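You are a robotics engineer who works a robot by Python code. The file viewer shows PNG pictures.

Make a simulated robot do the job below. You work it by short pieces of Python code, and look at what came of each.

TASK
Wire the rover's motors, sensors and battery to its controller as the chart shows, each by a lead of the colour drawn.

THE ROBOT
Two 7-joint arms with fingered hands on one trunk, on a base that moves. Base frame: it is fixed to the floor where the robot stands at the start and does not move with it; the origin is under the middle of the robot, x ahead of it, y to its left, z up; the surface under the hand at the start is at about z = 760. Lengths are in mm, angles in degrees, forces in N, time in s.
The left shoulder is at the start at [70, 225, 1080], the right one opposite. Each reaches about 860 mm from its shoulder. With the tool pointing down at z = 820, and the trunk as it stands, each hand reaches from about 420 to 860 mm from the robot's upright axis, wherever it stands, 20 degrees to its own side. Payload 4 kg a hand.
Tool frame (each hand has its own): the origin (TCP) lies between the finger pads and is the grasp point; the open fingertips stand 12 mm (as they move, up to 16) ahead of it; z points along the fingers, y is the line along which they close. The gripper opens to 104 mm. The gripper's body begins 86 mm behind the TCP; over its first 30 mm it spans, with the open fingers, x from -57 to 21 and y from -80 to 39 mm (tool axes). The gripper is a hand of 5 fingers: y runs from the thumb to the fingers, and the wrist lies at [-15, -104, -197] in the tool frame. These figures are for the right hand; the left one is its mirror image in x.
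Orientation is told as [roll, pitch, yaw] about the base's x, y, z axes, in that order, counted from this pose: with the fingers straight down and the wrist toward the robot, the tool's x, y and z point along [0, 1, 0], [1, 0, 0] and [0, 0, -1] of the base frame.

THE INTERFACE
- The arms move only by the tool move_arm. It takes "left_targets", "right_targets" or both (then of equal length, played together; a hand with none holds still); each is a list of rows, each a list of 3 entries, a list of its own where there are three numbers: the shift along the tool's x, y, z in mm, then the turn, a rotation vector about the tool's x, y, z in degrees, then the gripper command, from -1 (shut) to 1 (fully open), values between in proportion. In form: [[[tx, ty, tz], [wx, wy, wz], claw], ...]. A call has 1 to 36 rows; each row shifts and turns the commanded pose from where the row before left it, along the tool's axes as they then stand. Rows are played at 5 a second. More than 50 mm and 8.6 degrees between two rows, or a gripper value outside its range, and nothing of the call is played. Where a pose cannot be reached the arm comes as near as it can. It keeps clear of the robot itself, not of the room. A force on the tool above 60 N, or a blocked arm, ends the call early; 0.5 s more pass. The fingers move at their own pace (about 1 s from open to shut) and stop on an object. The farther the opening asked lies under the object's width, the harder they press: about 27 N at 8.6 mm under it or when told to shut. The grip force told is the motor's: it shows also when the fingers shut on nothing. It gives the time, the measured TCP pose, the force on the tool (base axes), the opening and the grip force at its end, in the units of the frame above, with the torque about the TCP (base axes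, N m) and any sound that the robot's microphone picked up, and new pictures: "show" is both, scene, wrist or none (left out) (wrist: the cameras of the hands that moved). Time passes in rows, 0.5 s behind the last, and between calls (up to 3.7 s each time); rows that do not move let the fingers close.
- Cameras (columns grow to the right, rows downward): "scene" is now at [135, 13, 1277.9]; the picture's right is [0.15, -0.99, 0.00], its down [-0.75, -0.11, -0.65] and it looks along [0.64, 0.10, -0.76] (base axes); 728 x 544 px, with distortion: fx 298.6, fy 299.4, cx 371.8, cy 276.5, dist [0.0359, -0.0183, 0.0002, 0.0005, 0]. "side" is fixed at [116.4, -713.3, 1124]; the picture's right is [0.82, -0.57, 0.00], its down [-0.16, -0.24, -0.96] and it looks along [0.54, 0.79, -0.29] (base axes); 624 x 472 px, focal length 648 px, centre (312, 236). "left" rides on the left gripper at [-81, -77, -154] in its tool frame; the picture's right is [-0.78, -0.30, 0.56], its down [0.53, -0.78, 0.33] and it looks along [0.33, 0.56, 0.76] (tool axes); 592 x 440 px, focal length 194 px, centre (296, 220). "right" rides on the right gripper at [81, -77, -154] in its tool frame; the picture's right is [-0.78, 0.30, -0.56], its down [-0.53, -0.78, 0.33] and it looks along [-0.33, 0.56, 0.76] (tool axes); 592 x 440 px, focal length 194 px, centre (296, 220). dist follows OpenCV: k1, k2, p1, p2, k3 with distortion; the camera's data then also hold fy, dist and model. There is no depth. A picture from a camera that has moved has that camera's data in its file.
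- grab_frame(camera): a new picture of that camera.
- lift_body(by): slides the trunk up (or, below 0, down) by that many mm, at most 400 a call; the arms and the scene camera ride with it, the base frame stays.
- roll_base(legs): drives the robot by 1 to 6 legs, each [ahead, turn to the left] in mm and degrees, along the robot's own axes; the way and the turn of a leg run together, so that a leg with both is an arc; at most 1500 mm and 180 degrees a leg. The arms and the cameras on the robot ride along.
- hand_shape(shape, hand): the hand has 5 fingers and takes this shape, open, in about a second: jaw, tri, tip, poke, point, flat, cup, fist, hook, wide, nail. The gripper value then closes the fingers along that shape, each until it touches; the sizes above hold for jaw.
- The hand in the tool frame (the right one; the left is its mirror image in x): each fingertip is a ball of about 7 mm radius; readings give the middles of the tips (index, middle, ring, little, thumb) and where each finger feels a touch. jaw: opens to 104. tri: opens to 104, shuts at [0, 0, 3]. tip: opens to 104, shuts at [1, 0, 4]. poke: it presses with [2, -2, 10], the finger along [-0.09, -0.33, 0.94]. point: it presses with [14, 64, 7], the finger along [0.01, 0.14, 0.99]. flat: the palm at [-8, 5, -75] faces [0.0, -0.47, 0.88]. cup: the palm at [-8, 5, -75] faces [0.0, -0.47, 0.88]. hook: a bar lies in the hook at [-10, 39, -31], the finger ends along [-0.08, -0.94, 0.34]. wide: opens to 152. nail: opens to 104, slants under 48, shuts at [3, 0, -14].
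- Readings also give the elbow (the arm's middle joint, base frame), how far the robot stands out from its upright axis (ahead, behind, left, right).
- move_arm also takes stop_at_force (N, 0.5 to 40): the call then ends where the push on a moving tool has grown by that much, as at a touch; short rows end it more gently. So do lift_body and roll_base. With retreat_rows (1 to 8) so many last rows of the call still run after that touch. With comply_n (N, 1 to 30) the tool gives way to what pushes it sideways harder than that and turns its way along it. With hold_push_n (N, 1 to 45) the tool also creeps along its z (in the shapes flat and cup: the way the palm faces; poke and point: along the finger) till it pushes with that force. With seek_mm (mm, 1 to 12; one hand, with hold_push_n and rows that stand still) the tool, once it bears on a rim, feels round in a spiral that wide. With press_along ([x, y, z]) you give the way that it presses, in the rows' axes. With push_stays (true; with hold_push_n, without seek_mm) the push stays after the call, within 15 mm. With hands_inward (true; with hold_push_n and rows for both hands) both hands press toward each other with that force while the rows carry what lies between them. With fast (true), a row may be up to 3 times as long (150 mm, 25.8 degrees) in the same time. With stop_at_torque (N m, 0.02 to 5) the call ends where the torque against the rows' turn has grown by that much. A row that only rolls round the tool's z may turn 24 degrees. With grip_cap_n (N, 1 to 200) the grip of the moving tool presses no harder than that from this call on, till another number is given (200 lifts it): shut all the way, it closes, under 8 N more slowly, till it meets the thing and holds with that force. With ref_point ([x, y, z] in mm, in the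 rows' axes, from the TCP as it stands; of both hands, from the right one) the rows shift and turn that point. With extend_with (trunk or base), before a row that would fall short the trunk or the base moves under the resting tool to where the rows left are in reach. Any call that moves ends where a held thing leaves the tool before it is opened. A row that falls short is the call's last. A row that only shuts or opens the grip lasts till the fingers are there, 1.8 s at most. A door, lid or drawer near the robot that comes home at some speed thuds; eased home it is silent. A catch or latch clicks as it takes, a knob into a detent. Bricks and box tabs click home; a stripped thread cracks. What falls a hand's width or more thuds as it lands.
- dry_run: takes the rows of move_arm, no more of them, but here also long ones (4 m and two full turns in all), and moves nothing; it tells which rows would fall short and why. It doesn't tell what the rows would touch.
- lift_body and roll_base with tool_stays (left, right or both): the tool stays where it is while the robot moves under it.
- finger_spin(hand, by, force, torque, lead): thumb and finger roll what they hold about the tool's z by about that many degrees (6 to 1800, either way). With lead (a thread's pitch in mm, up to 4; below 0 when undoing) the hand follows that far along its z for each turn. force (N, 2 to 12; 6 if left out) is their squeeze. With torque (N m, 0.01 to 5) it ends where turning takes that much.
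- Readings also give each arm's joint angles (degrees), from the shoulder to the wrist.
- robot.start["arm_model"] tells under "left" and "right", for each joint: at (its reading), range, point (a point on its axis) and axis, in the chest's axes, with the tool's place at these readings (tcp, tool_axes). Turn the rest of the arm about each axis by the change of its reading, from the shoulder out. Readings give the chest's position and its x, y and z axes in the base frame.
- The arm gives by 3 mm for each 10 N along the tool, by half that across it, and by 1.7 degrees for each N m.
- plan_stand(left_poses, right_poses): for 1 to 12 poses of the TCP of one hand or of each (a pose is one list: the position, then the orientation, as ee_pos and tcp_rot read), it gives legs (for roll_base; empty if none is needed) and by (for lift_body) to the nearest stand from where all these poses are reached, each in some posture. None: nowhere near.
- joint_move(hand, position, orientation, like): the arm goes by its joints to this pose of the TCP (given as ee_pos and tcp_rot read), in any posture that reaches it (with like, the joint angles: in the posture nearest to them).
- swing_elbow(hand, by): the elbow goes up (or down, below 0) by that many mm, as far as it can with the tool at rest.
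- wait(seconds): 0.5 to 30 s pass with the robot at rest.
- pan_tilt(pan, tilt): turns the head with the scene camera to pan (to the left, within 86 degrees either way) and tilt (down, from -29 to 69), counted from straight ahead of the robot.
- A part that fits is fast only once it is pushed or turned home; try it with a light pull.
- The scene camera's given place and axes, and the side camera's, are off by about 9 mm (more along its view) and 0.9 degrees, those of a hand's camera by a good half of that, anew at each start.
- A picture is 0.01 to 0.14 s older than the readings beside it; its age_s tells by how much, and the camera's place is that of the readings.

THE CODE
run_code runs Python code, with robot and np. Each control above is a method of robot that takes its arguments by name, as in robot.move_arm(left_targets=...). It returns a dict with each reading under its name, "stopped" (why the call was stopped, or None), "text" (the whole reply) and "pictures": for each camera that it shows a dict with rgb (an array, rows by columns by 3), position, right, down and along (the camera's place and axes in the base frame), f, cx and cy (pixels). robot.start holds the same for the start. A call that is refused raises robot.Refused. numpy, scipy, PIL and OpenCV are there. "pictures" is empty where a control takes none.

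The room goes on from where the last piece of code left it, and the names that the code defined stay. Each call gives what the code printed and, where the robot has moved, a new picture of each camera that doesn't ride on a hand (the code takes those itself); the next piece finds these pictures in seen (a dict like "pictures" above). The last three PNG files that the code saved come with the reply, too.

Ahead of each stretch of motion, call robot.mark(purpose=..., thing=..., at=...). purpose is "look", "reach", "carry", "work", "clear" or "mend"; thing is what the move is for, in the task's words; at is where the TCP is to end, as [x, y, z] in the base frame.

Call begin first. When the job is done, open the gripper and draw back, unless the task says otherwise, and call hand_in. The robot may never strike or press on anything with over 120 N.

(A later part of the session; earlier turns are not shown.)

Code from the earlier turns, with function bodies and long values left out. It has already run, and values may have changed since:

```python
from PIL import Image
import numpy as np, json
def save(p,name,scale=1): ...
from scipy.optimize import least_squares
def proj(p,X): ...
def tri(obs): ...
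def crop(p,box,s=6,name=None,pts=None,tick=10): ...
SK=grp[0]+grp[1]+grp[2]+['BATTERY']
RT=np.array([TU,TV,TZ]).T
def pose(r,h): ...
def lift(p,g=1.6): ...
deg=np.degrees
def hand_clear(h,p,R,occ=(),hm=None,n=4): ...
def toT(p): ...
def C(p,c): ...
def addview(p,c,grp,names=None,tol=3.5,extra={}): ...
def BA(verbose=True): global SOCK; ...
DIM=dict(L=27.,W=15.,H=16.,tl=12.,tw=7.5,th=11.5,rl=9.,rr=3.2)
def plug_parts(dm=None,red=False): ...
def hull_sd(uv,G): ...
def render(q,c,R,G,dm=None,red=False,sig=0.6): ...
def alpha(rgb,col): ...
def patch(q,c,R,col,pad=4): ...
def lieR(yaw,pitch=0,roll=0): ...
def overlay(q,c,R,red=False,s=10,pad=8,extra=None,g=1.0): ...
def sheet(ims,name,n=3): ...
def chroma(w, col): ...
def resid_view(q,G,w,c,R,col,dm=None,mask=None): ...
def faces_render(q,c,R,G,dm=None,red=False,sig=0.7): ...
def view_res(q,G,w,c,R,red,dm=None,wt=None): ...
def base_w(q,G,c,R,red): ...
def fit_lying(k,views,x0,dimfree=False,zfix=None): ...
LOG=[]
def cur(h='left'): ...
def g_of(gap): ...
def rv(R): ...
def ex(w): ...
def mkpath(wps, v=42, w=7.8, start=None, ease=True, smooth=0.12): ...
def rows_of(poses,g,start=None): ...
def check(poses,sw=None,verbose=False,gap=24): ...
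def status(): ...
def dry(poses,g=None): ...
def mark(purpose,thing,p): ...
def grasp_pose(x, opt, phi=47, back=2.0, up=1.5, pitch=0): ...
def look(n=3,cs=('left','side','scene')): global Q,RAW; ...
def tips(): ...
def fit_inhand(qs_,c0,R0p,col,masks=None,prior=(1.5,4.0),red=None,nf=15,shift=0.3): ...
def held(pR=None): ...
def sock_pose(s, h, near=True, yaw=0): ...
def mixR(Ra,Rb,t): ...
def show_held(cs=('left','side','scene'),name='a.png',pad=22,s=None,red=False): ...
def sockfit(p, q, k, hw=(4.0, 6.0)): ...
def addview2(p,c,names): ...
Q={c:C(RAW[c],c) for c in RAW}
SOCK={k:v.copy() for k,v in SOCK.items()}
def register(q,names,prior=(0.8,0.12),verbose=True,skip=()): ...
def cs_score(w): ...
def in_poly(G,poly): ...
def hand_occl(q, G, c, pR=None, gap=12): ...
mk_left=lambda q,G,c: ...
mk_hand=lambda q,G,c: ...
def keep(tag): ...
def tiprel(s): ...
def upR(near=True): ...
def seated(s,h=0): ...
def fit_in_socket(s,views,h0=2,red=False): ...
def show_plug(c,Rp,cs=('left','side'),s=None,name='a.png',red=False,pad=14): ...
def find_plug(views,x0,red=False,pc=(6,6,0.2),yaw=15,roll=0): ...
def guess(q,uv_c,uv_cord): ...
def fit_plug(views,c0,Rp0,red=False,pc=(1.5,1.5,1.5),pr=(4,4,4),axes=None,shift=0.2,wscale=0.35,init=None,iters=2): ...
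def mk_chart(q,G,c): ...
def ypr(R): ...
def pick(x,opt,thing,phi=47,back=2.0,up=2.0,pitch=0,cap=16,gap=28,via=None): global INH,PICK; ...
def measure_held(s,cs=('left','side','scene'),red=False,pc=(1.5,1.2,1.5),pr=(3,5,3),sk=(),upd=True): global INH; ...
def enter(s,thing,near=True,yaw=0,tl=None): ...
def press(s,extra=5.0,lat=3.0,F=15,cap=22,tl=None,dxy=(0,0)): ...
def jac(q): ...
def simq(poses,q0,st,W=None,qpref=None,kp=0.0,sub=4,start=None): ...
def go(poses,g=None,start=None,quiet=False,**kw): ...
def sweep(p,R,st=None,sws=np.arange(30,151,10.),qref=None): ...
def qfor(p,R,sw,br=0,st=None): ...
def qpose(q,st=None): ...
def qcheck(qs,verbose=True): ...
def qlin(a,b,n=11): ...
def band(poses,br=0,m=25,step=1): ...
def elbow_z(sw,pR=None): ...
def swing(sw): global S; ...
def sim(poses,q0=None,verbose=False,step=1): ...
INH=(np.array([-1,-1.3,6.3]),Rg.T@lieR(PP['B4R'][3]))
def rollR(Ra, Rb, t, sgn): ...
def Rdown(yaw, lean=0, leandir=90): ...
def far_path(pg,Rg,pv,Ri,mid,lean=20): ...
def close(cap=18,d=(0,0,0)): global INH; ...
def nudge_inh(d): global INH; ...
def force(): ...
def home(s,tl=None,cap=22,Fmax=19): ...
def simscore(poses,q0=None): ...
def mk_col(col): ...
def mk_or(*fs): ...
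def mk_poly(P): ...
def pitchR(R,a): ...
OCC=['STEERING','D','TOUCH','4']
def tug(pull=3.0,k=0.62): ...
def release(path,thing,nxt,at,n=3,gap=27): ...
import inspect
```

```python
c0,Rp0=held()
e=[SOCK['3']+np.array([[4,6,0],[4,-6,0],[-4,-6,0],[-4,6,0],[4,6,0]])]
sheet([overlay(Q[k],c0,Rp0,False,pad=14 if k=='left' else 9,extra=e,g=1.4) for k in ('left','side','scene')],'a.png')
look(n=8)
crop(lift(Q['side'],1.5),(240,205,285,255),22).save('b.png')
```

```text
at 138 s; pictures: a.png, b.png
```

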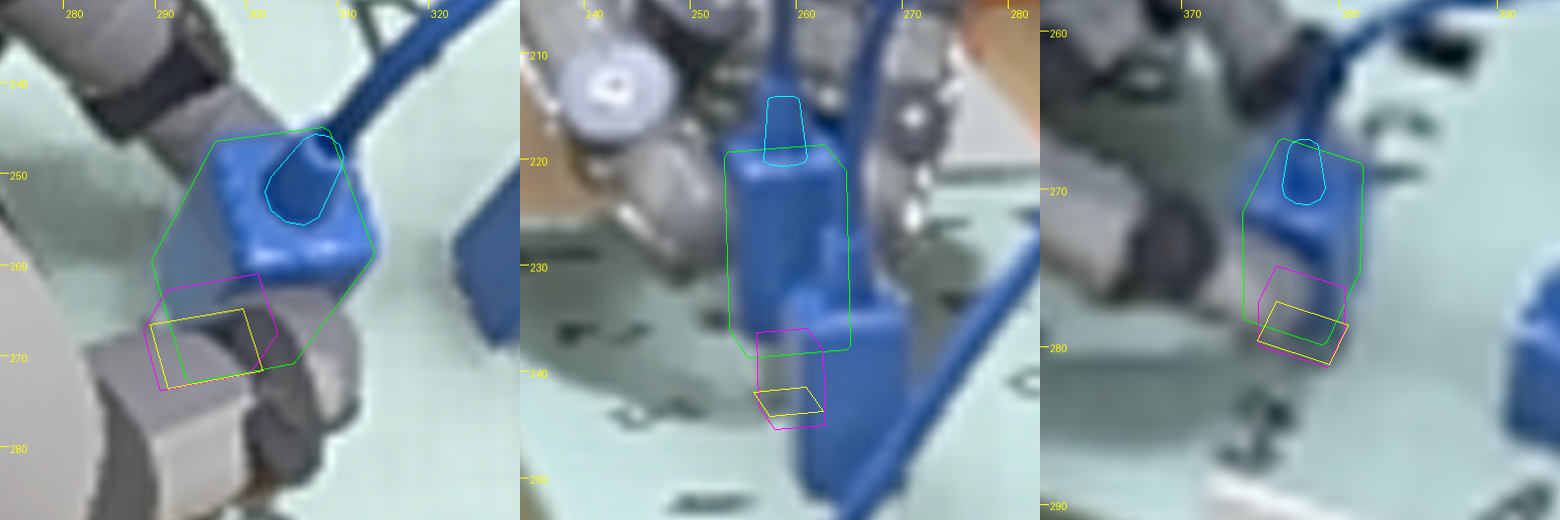

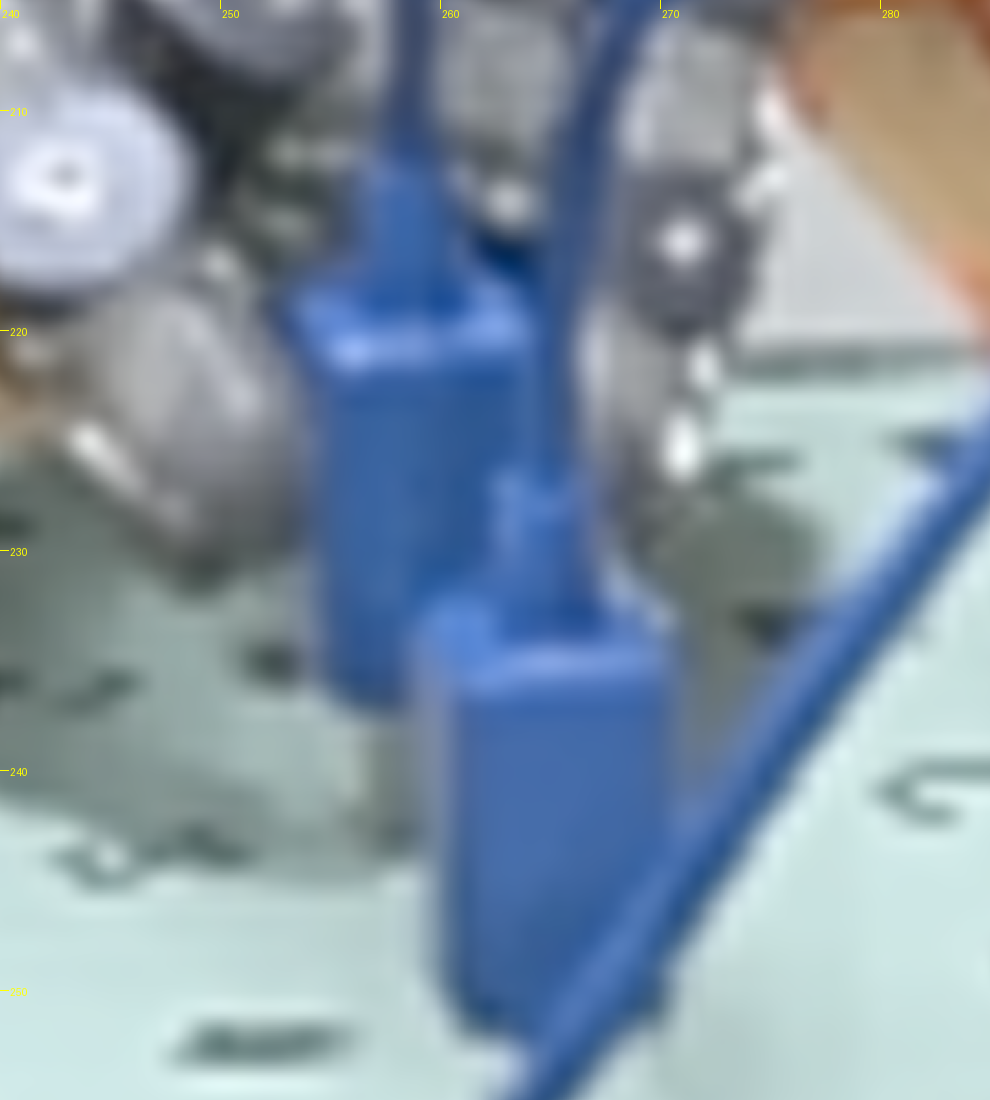

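```python
def occ_mask(s):
    def f(q,G,c):
        cs_,Rs_=seated(s); parts=plug_parts(); m=np.zeros(G.shape[:2],bool)
        if np.linalg.norm(cs_-q['position'])>np.linalg.norm(c-q['position']): return m
        for P in (parts[0],parts[2],parts[3]): m|=hull_sd(proj(q,P@Rs_.T+cs_),G)<1.6
        return m
    return f
print(Q['side'].keys())
def measure_held(s,cs=('left','side','scene'),red=False,pc=(1.5,1.2,1.5),pr=(3,5,3),sk=(),upd=True,xm=None):
    global INH
    sk=list(sk)+[s]
    Q['side']=register(C(RAW['side'],'side'),SK,prior=(0.5,0.03),verbose=False,skip=sk)[0]
    if 'scene' in cs: Q['scene']=register(C(RAW['scene'],'scene'),SK,prior=(1.0,0.1),verbose=False,skip=sk)[0]
    Q['left']=register(C(RAW['left'],'left'),SK,skip=sk)[0]
    c0,Rp0=held(); oc=[occ_mask(o) for o in OCC if o!=s]; xm=xm or {}
    mk={'left':[mk_left],'side':[mk_hand,mk_chart],'scene':[mk_hand]}
    c1,Rp1=fit_plug([(Q[k],mk_or(*(mk[k]+oc+([mk_poly(xm[k])] if k in xm else [])))) for k in cs],c0,Rp0,red,pc=pc,pr=pr)
    p,R=cur(); print('shift',c1-c0,'turn',deg(rv(Rp1@Rp0.T)),'tip-sock',c1+Rp1[:,0]*(DIM['L']/2+DIM['tl'])-SOCK[s],'in hand',R.T@(c1-p))
    if upd: INH=(R.T@(c1-p),R.T@Rp1)
    e=[SOCK[s]+np.array([[4,6,0],[4,-6,0],[-4,-6,0],[-4,6,0],[4,6,0]])]
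    sheet([overlay(Q[k],c1,Rp1,red,pad=14 if k=='left' else 9,extra=e,g=1.2) for k in cs],'a.png')
try:
    measure_held('3',upd=False,xm={'side':[(263,195),(272,195),(269,230),(262,230)]})
except Exception as e:
    import traceback; traceback.print_exc()
print(DIM)
```

```text
dict_keys(['position', 'right', 'down', 'along', 'f', 'cx', 'cy', 'age_s', 'rgb'])
reg [ 0.   -0.43 -0.  ] [-0.01 -0.02  0.01] {'POWER': (0.1, -0.1), 'PUSHER': (0.1, 0.0), 'MAST': (-0.1, 0.0)}
shift [0.24 0.08 1.59] turn [-2.8  -2.94 -2.79] tip-sock [ 2.1  -0.73 -0.76] in hand [-1.51 -1.15  6.22]
{'L': 27.8, 'W': 15.6, 'H': 13.6, 'tl': 11.5, 'tw': 7.5, 'th': 11.5, 'rl': 9.0, 'rr': 3.2}
at 138 s; pictures: a.png
```

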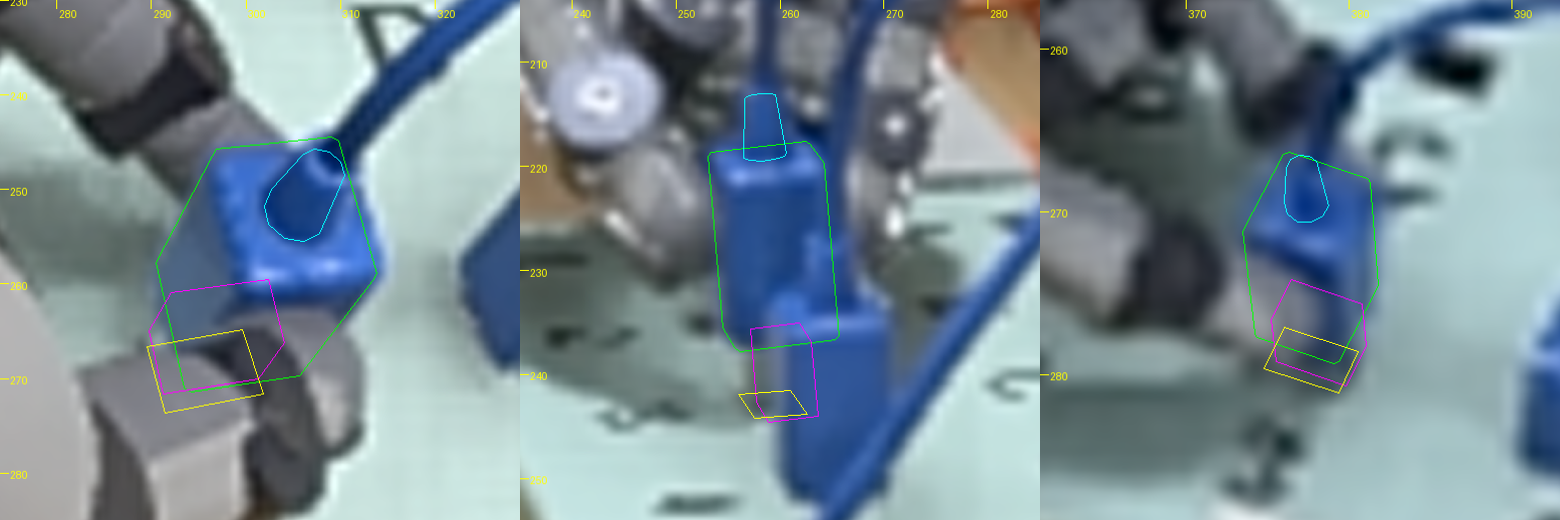

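```python
for L in LOG[-4:]: print(L['t'],np.round(np.array(L['left_ft_force'])@RT,2),L['left_finger_gap'],L['left_finger_force'],np.round(pose(L,'left')[0]@RT,2))
p,R=cur()
INH=(INH[0]+R.T@np.array([0.6,-0.3,1.7]),INH[1]); print(tiprel('3'))
mark('work','blue plug into socket 3',sock_pose('3',0)[0])
d=np.array([-1.5,0.2,0])
go([(p+d*0.6,R),(p+d+[0,0,-0.5],R)]+[(p+d+[0,0,-0.5-1.4*(i+1)],R) for i in range(5)],stop_at_force=4.5)
print(tiprel('3'))
```

```text
130.9 [0.85 0.92 3.3 ] 6.6 18.2 [692.78 557.46 772.3 ]
134.8 [0.66 0.54 0.  ] 6.5 8.6 [530.72 313.06 853.1 ]
136.2 [-0.22  0.35  0.  ] 6.5 8.3 [529.16 316.12 842.9 ]
137.9 [ 1.08 -0.38  0.7 ] 6.6 14.9 [529.54 315.93 839.3 ]
[ 1.19  0.17 -0.72]
t 139.8 stop: stopped in row 7 (left hand): the force on the tool changed by as much as was asked; the commanded pose now lies on the row's line, as far along as the tool got | p [528.31 316.79 836.9 ] F [ 2.94 -1.86 -1.  ] Tq [ 0.03 -0.08  0.06] gap 6.6 gf 18.2 
  q [-34.5, 26.4, 30.3, 107.7, 83.5, -42.9, 7.5] sw 39 arm clear 142 chest z 1237.8 tips [-2.2, 11.4, 5.0] [-1.6, -13.2, 3.3]
   left_touch : [[-2.2, 8.4, 5.1], None, None, None, [-2.5, -7.6, 3.0]]
   left joints allow a turn about the tool's z of : [170.0, -160.0]
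   stopped in row 7 (left hand) : the force on the tool changed by as much as was asked; the commanded pose now lies on the row's line, as far along as the tool got
  err [0.27 0.65 5.1 ] [-0.  -0.   0.1]
[-0.03  1.02 -3.12]
at 140 s; pictures: scene, side
```

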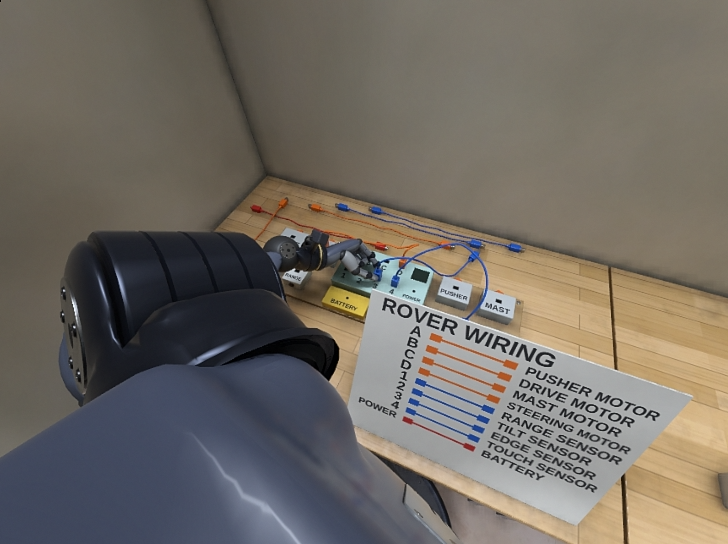

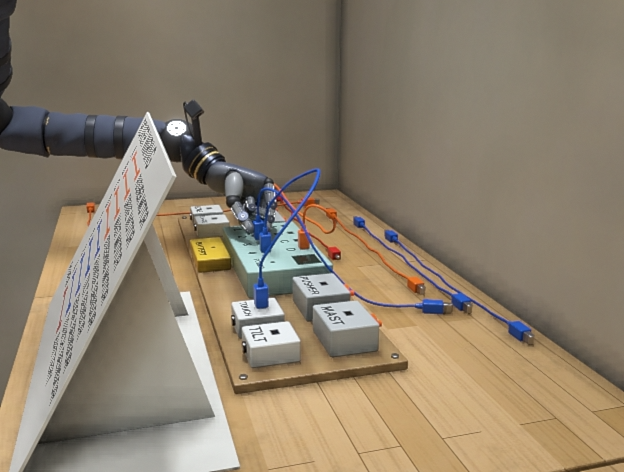

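```python
look(n=6)
measure_held('3',upd=False,xm={'side':[(263,195),(272,195),(269,230),(262,230)]})
crop(lift(Q['side'],1.5),(240,205,285,255),22).save('b.png')
```

```text
reg [-0.4  -0.05 -0.15] [-0.02 -0.01 -0.01] {'POWER': (-0.0, 0.1), 'PUSHER': (0.1, 0.0), 'MAST': (-0.1, -0.0)}
shift [-0.28 -0.57 -0.8 ] turn [-3.81 -3.26 -1.01] tip-sock [ 1.12 -1.26 -3.82] in hand [-1.57 -1.05  7.4 ]
at 140 s; pictures: a.png, b.png
```

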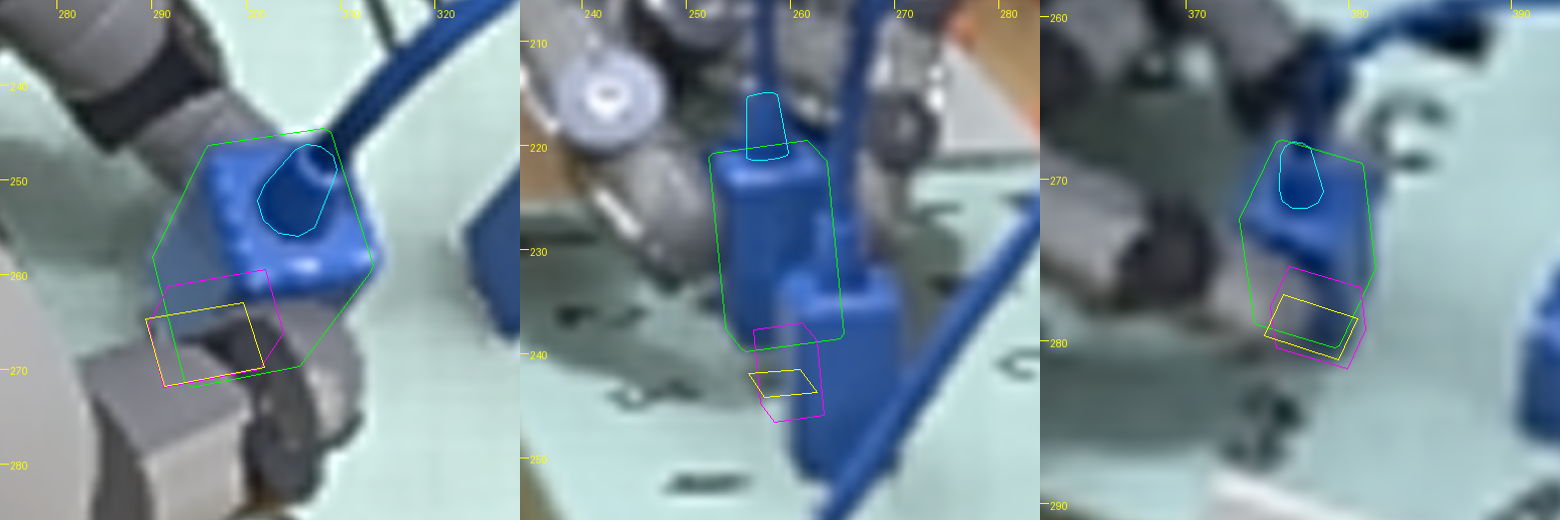

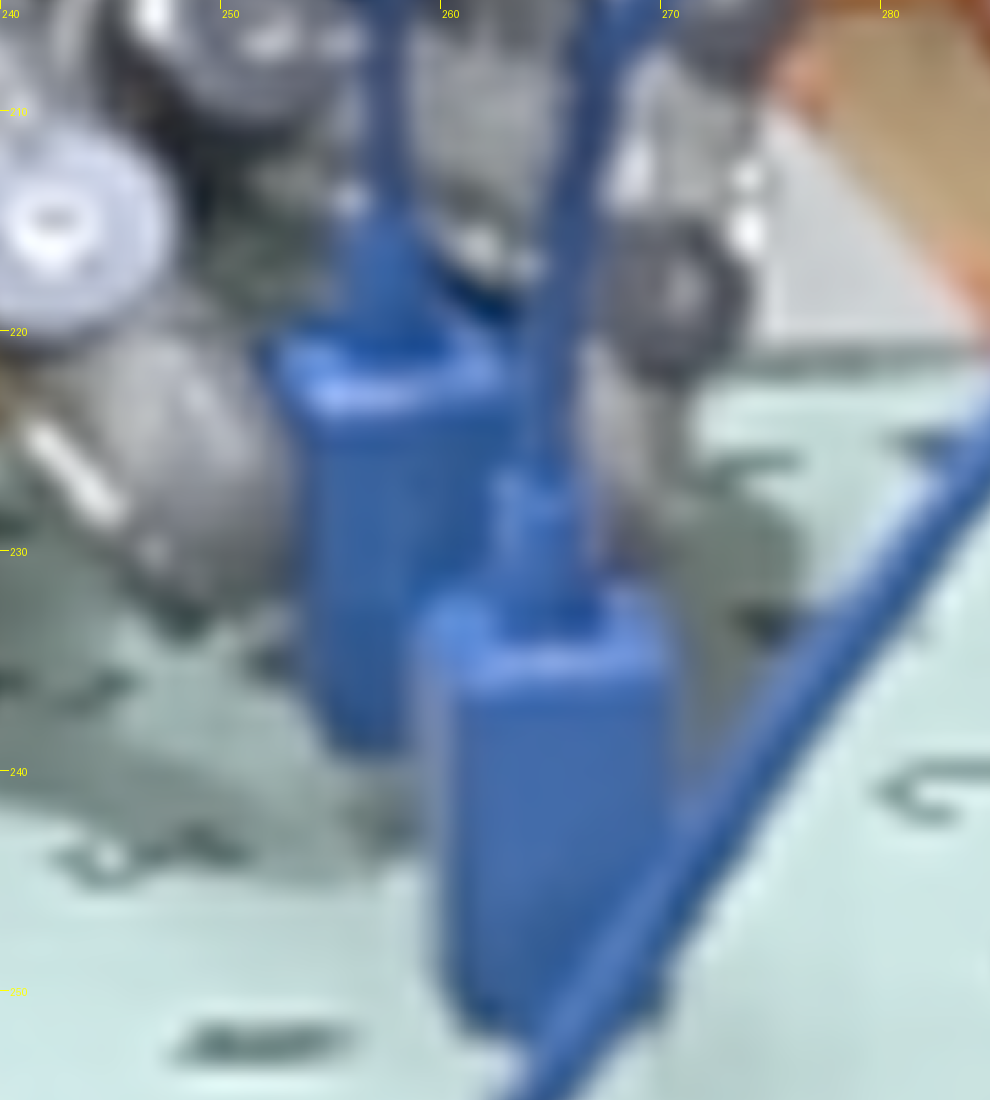

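```python
p,R=cur(); t=tiprel('3'); INH=(INH[0]+R.T@(np.array([-1.7,1.6,-3.6])-t),INH[1]); print(tiprel('3'))
h=home('3'); print('heard',h)
if h: print(tug())
look(); measure_held('3',upd=False,xm={'side':[(263,195),(272,195),(269,230),(262,230)]})
```

```text
[-1.7  1.6 -3.6]
  tip [-0.07 -1.19 -7.9 ] F [3.67 0.7  7.6 ] grip 22.3 None None
  tip [ -0.3   0.3 -13.1] F [ 3.16  0.   10.1 ] grip 22.0 snap None
heard snap
tug: rose 2.6 F [ 2.83 -0.96 -2.82]
True
reg [-0.43 -0.21 -0.24] [-0.03 -0.03 -0.01] {'POWER': (0.1, 0.1), 'PUSHER': (0.1, 0.0), 'MAST': (-0.2, -0.0)}
shift [ 0.51  0.94 -0.49] turn [-4.88 -1.6   0.02] tip-sock [  0.82  -2.2  -10.9 ] in hand [-0.11 -1.92  5.89]
at 143 s; pictures: scene, side, a.png
```

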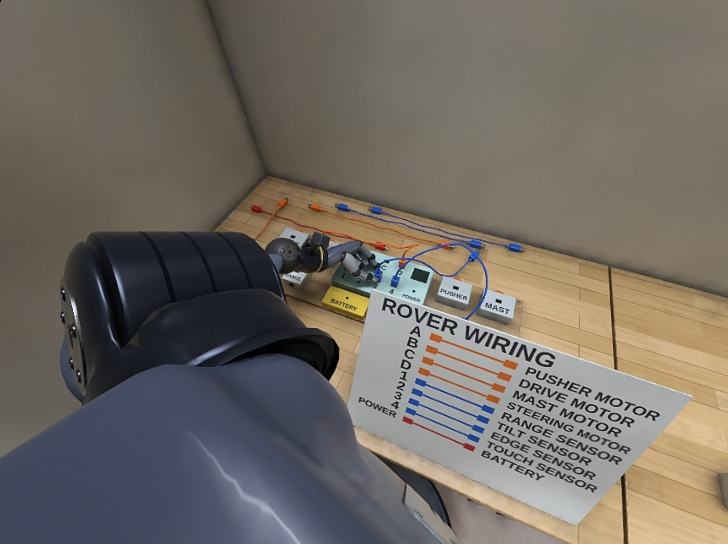

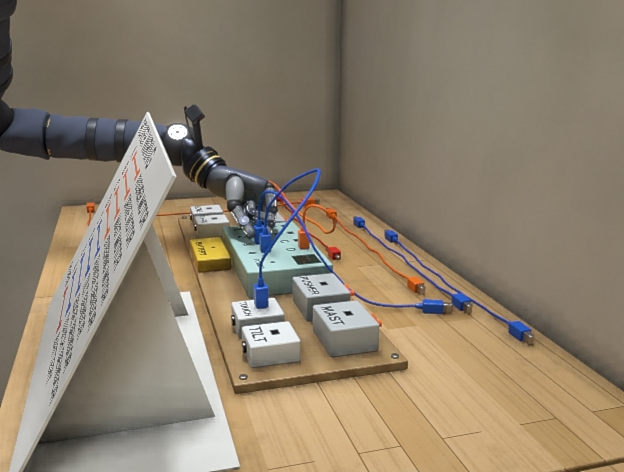

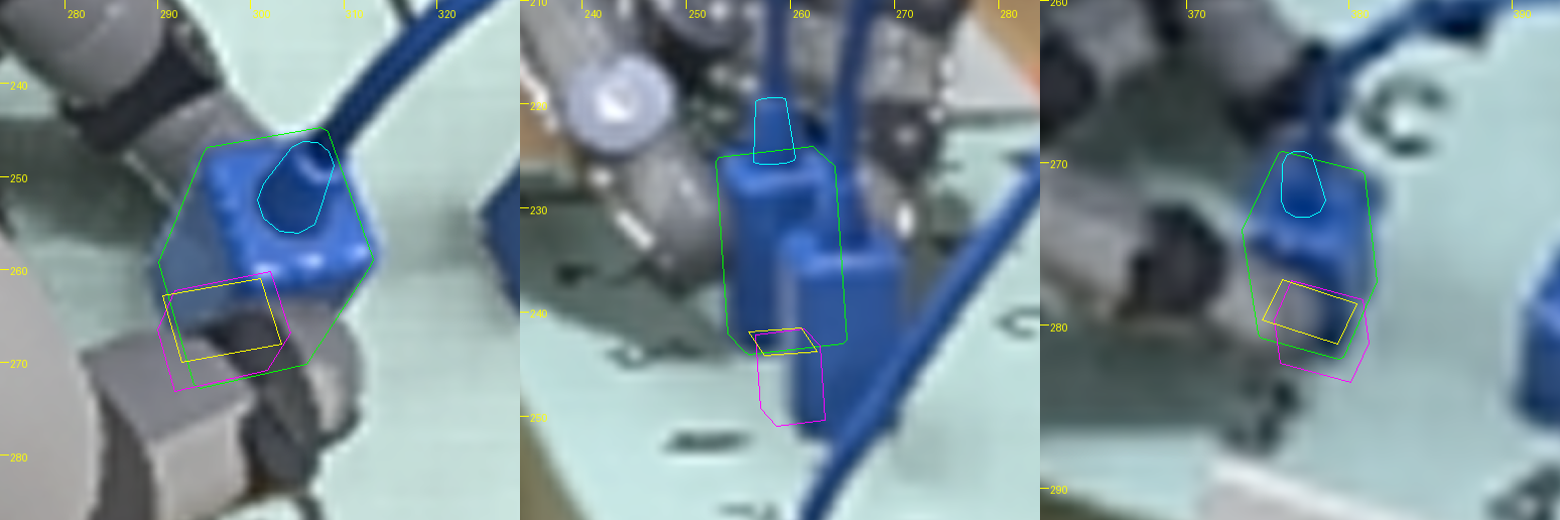

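```python
OCC.append('3')
look(n=6)
for c in Q: Q[c]=register(C(RAW[c],c),SK,verbose=False,skip=OCC,**({'prior':(0.5,0.03)} if c=='side' else {'prior':(1.0,0.1)} if c=='scene' else {}))[0]
keep('at3')
crop(Q['side'],(230,150,480,340),6).save('a.png'); crop(Q['scene'],(350,220,530,330),8).save('b.png'); crop(Q['left'],(280,130,520,300),6).save('c.png')
```

```text
at 143 s; pictures: a.png, b.png, c.png
```

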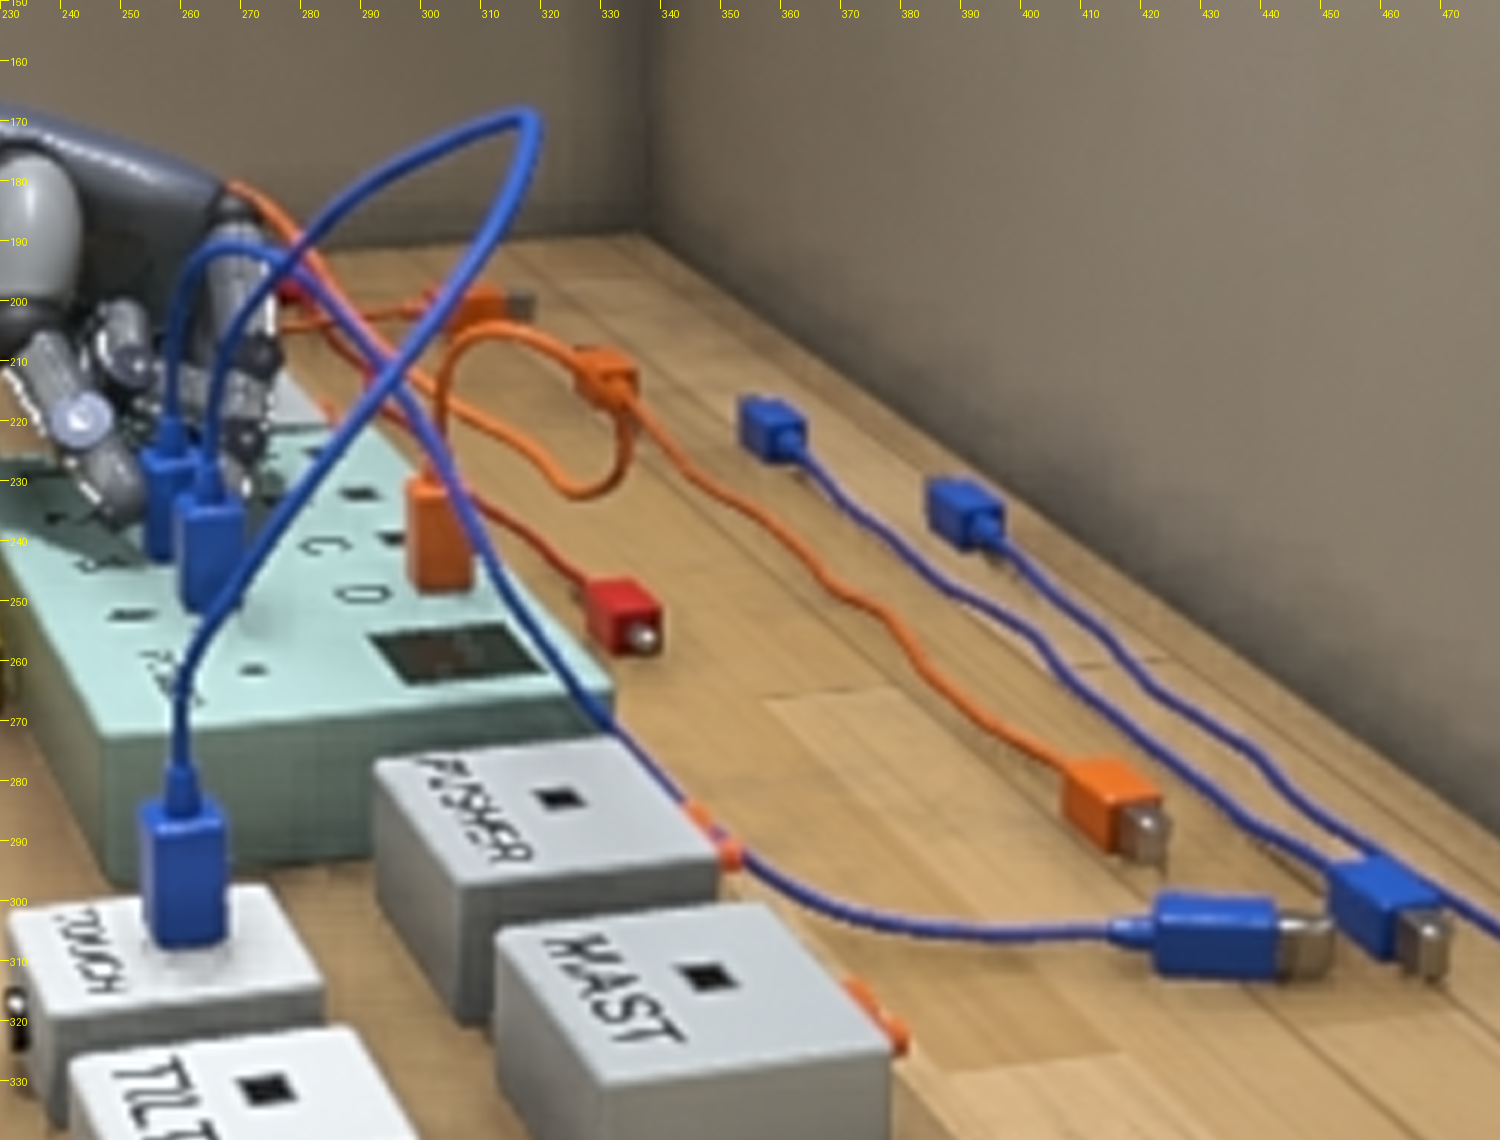

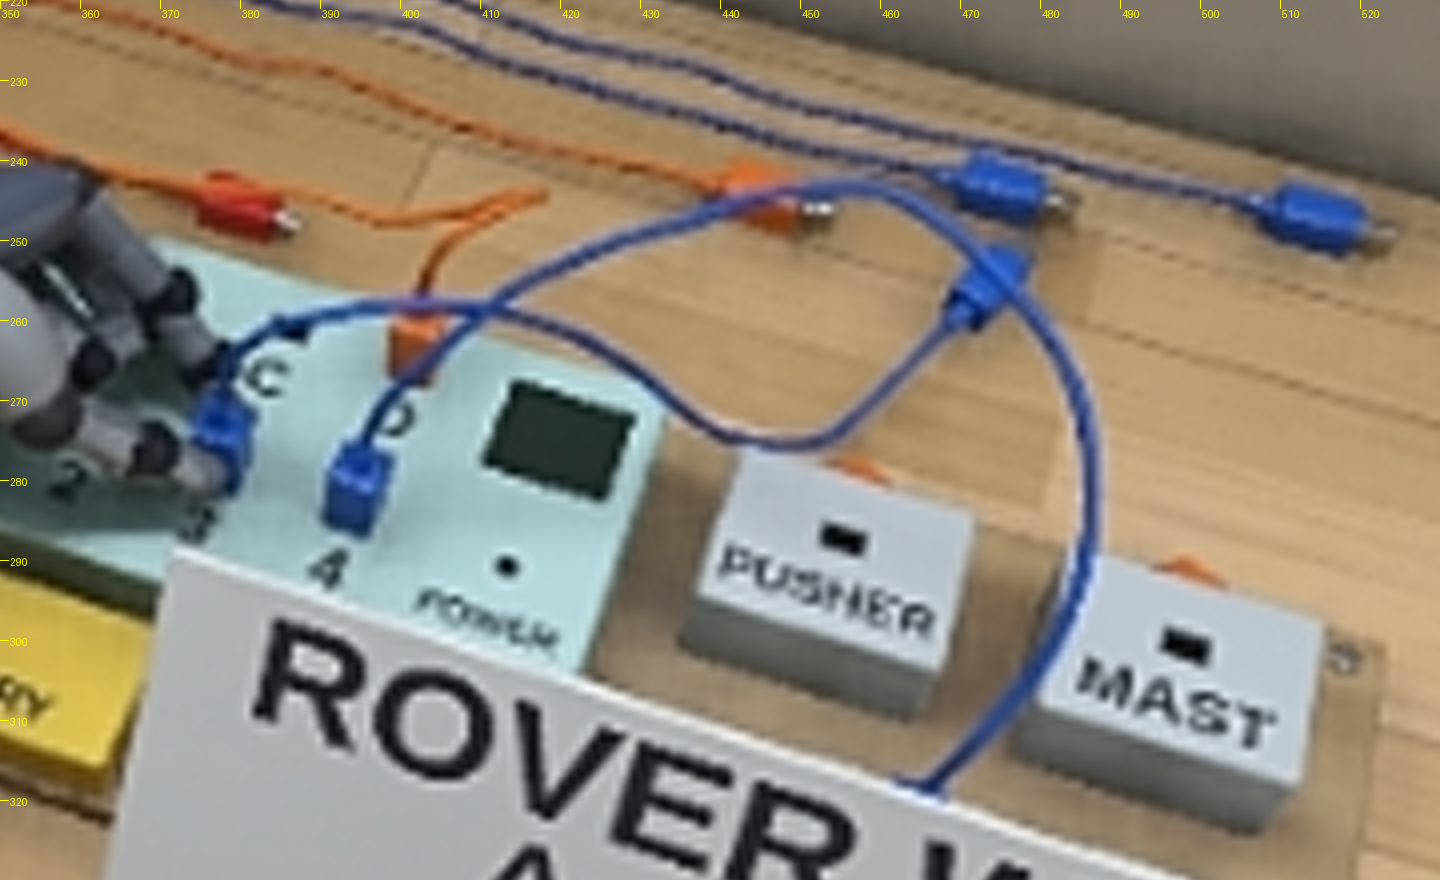

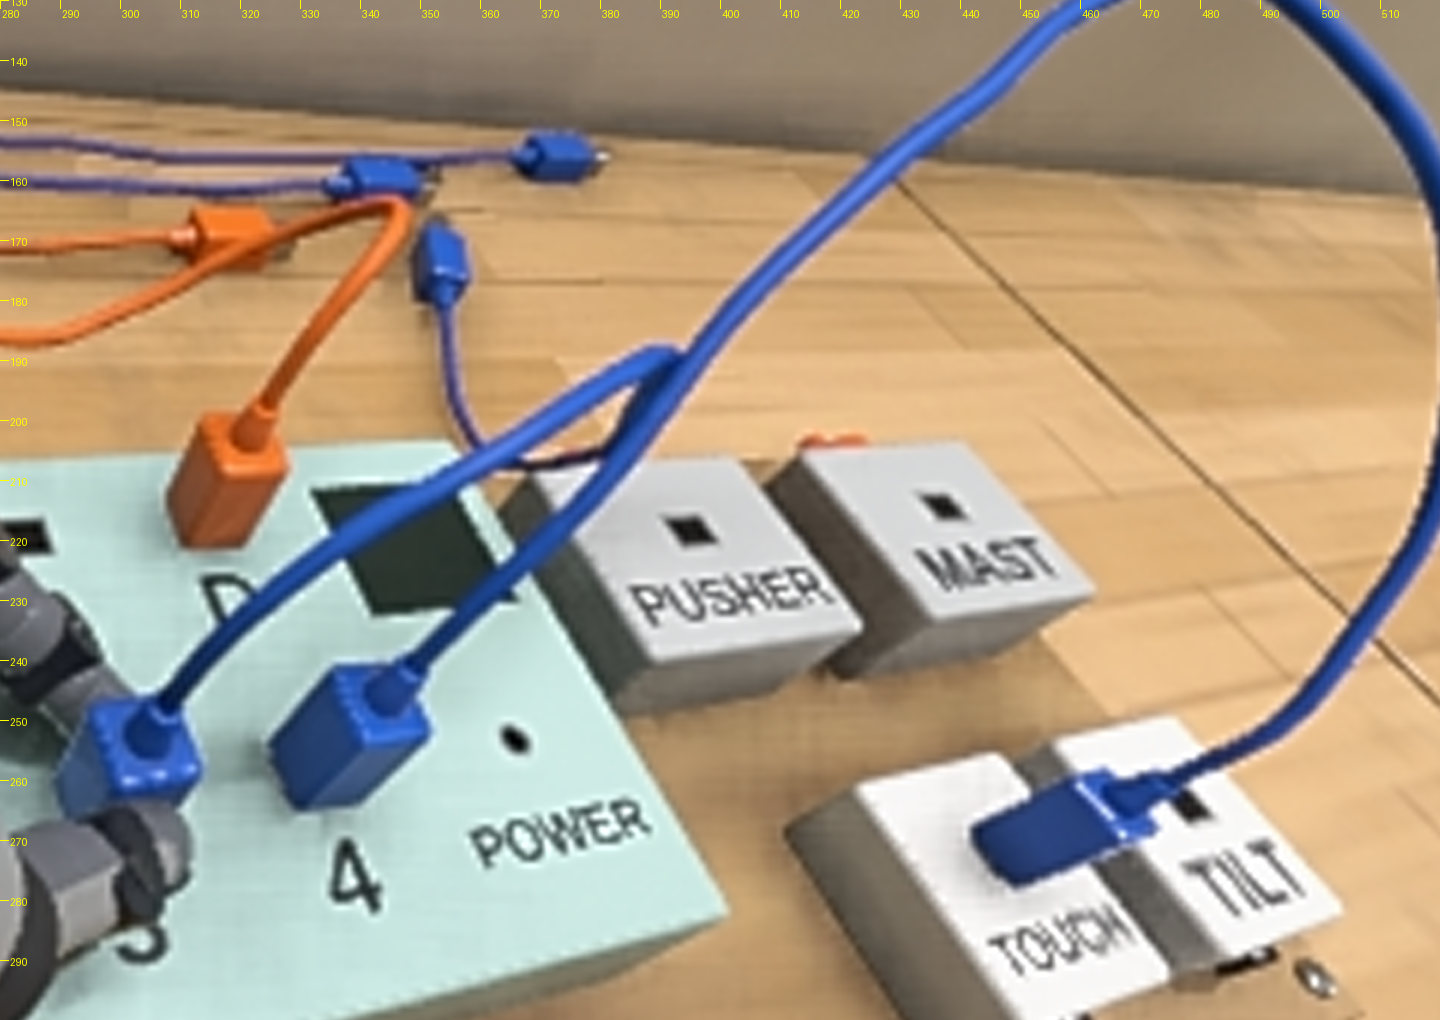

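```python
X,r=tri([(Q['side'],(432.5,306)),(Q['scene'],(473.5,255.5)),(Q['left'],(353.5,173.5))]); print(X,r)
x0=guess(Q['scene'],(473.5,255.5),(462,266.5)); print(x0)
x0[:2]=X[:2]
xB=find_plug([(Q['side'],None),(Q['left'],None)],x0); print(xB,fit_plug.cost)
show_plug(xB[:3],lieR(xB[3]),cs=('left','side','scene'))
# 3D cords from polylines traced in several views
def cord3(tr,init,n=14,L=None):
    # tr: list of (camera, polyline px); init: coarse 3D polyline with fixed ends
    init=np.array(init,float); s=np.r_[0,np.cumsum(np.linalg.norm(np.diff(init,axis=0),axis=1))]; t=np.linspace(0,s[-1],n)
    P0=np.c_[[np.interp(t,s,init[:,k]) for k in range(3)]].T
    from scipy.interpolate import CubicSpline
    def curve(x): 
        P=np.r_[P0[:1],x.reshape(-1,3),P0[-1:]]; return P,CubicSpline(np.arange(n),P)(np.linspace(0,n-1,n*6))
    def dist(U,V):
        a,b=V[:-1],V[1:]; d=b-a; w=np.clip(((U[:,None]-a)*d).sum(-1)/np.maximum((d*d).sum(-1),1e-9),0,1)
        return np.linalg.norm(U[:,None]-a-w[...,None]*d,axis=-1).min(1)
    def f(x):
        P,Cv=curve(x); r=[]
        for q,pl in tr: r.append(dist(np.array(pl,float),proj(q,Cv)))
        sg=np.linalg.norm(np.diff(P,axis=0),axis=1)
        return np.concatenate(r+[(np.diff(P,2,axis=0)*0.06).ravel(),(sg-sg.mean())*0.3])
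    s_=least_squares(f,P0[1:-1].ravel(),max_nfev=80); P,Cv=curve(s_.x); print('cord length',round(np.linalg.norm(np.diff(Cv,axis=0),axis=1).sum()),'cost',round(s_.cost,1)); return Cv
top=lambda s: SOCK[s]+[0,0,37]
CORD={}
CORD['4']=cord3([(Q['side'],[(265,222),(266,212),(272,200),(284,186),(298,176),(310,170.5),(317,169),(319,173),(316,183),(306,198),(294,214),(280,234),(266,252),(260.5,264),(260,274)]),
 (Q['scene'],[(397,272),(404,263.5),(412,258),(426,250.5),(442,245),(454,243),(463,245.5),(474,254),(483,266),(486.5,280),(485,294),(479,306),(470,315.5)]),
 (Q['left'],[(351,239),(366,224),(382,207),(396,188),(412,171),(430,156),(446,144),(460,133),(498,133),(512,148),(519,165),(520,195),(516,220),(505,240),(492,253),(478,260)])],
 [top('4'),(535,260,885),(570,160,940),(510,90,880),top('TOUCH')])
CORD['3']=cord3([(Q['side'],[(258.5,212),(259,200),(262,193),(268,191),(276,193.5),(284,201),(296,215),(305,229),(313,247),(324,263),(338,277),(354,293),(370,302),(392,305.5),(412,305)]),
 (Q['scene'],[(379,264.5),(386,260.5),(397,258.3),(410,258.5),(422,262.5),(432,269),(441,274.5),(449,275.5),(455,273),(464,264)]),
 (Q['left'],[(310,244),(324,228),(342,216),(362,204),(380,193),(390,189),(388,198),(381,205),(368,207.5),(360,204),(356,196),(354.5,184)])],
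 [top('3'),(540,290,885),(590,220,840),(630,160,780),xB[:3]-lieR(xB[3])[:,0]*23])
for k in CORD: print(k); print(CORD[k][::6].round())
```

```text
[726.51 103.46 768.88] [array([ 0.2 , -0.58]), array([0.18, 0.05]), array([-0.22,  0.38])]
[728.22 103.78 767.   -23.25]
[726.28 103.92 767.64 -20.82] 180.47782155152862
cord length 374 cost 5.8
cord length 432 cost 27.2
4
[[528. 268. 849.]
 [529. 260. 875.]
 [537. 248. 897.]
 [548. 232. 917.]
 [556. 212. 932.]
 [565. 189. 945.]
 [574. 165. 954.]
 [573. 140. 955.]
 [562. 115. 949.]
 [547.  96. 939.]
 [530.  84. 922.]
 [512.  78. 903.]
 [495.  80. 882.]
 [484.  88. 859.]]
3
[[528. 310. 849.]
 [528. 305. 880.]
 [531. 283. 899.]
 [539. 253. 907.]
 [555. 239. 890.]
 [574. 236. 866.]
 [584. 220. 844.]
 [589. 195. 827.]
 [597. 170. 813.]
 [606. 142. 808.]
 [611. 113. 803.]
 [626.  90. 791.]
 [656.  92. 783.]
 [677. 115. 770.]]
at 143 s; pictures: a.png
```

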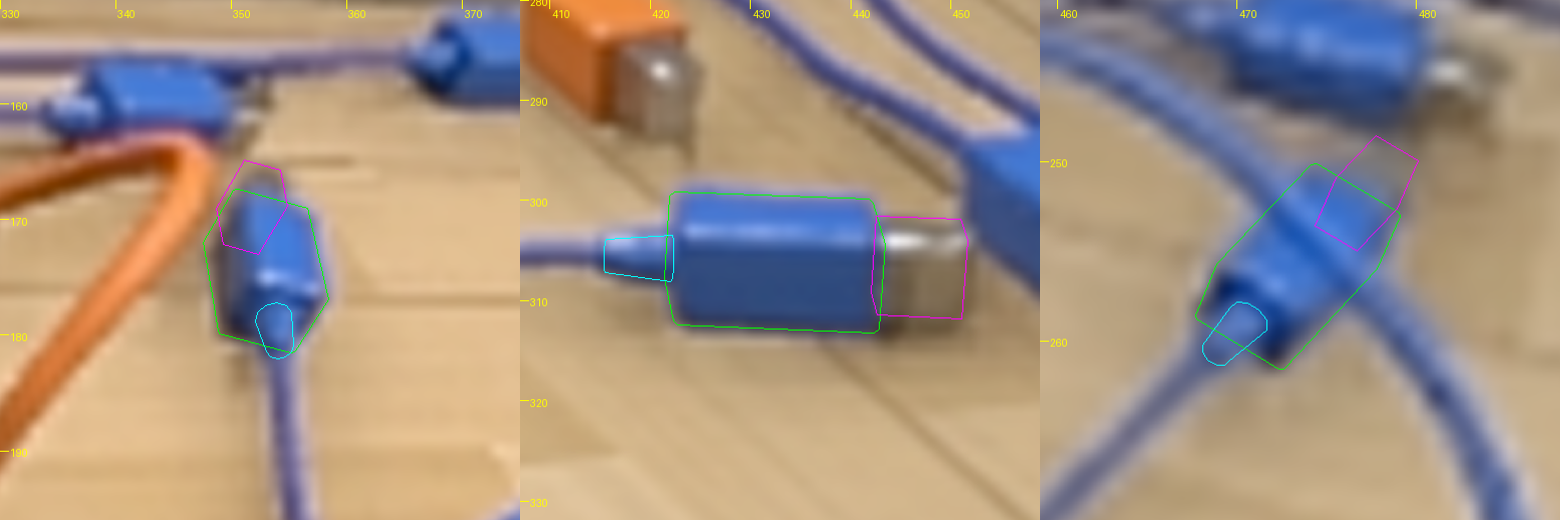

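```python
arch=mk_poly([(462,243),(470,247.5),(480,258),(486,268),(482,270),(476,261),(468,252),(460,247)])
res=[]
for r0 in (-40,-20,0,20,40,90):
    c,Rp=fit_plug([(Q['side'],None),(Q['left'],None),(Q['scene'],arch)],np.r_[xB[:2],768.5],lieR(xB[3],0,r0),pc=(3,3,2),pr=(25,4,10)); res.append((fit_plug.cost,c,Rp)); print(r0,c,ypr(Rp),round(fit_plug.cost,1))
_,cB,RB=min(res,key=lambda a:a[0])
show_plug(cB,RB,cs=('left','side','scene'),pad=8)
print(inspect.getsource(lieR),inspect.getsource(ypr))
```

```text
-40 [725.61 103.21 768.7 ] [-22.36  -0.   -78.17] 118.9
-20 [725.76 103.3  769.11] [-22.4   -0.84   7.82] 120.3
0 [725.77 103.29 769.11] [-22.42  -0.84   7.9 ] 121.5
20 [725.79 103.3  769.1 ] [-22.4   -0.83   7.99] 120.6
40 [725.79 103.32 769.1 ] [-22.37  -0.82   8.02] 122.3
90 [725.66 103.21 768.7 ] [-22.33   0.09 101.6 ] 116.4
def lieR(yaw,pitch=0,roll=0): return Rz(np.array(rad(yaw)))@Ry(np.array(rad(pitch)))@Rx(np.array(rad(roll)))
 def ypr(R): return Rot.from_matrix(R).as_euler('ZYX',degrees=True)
at 143 s; pictures: a.png
```

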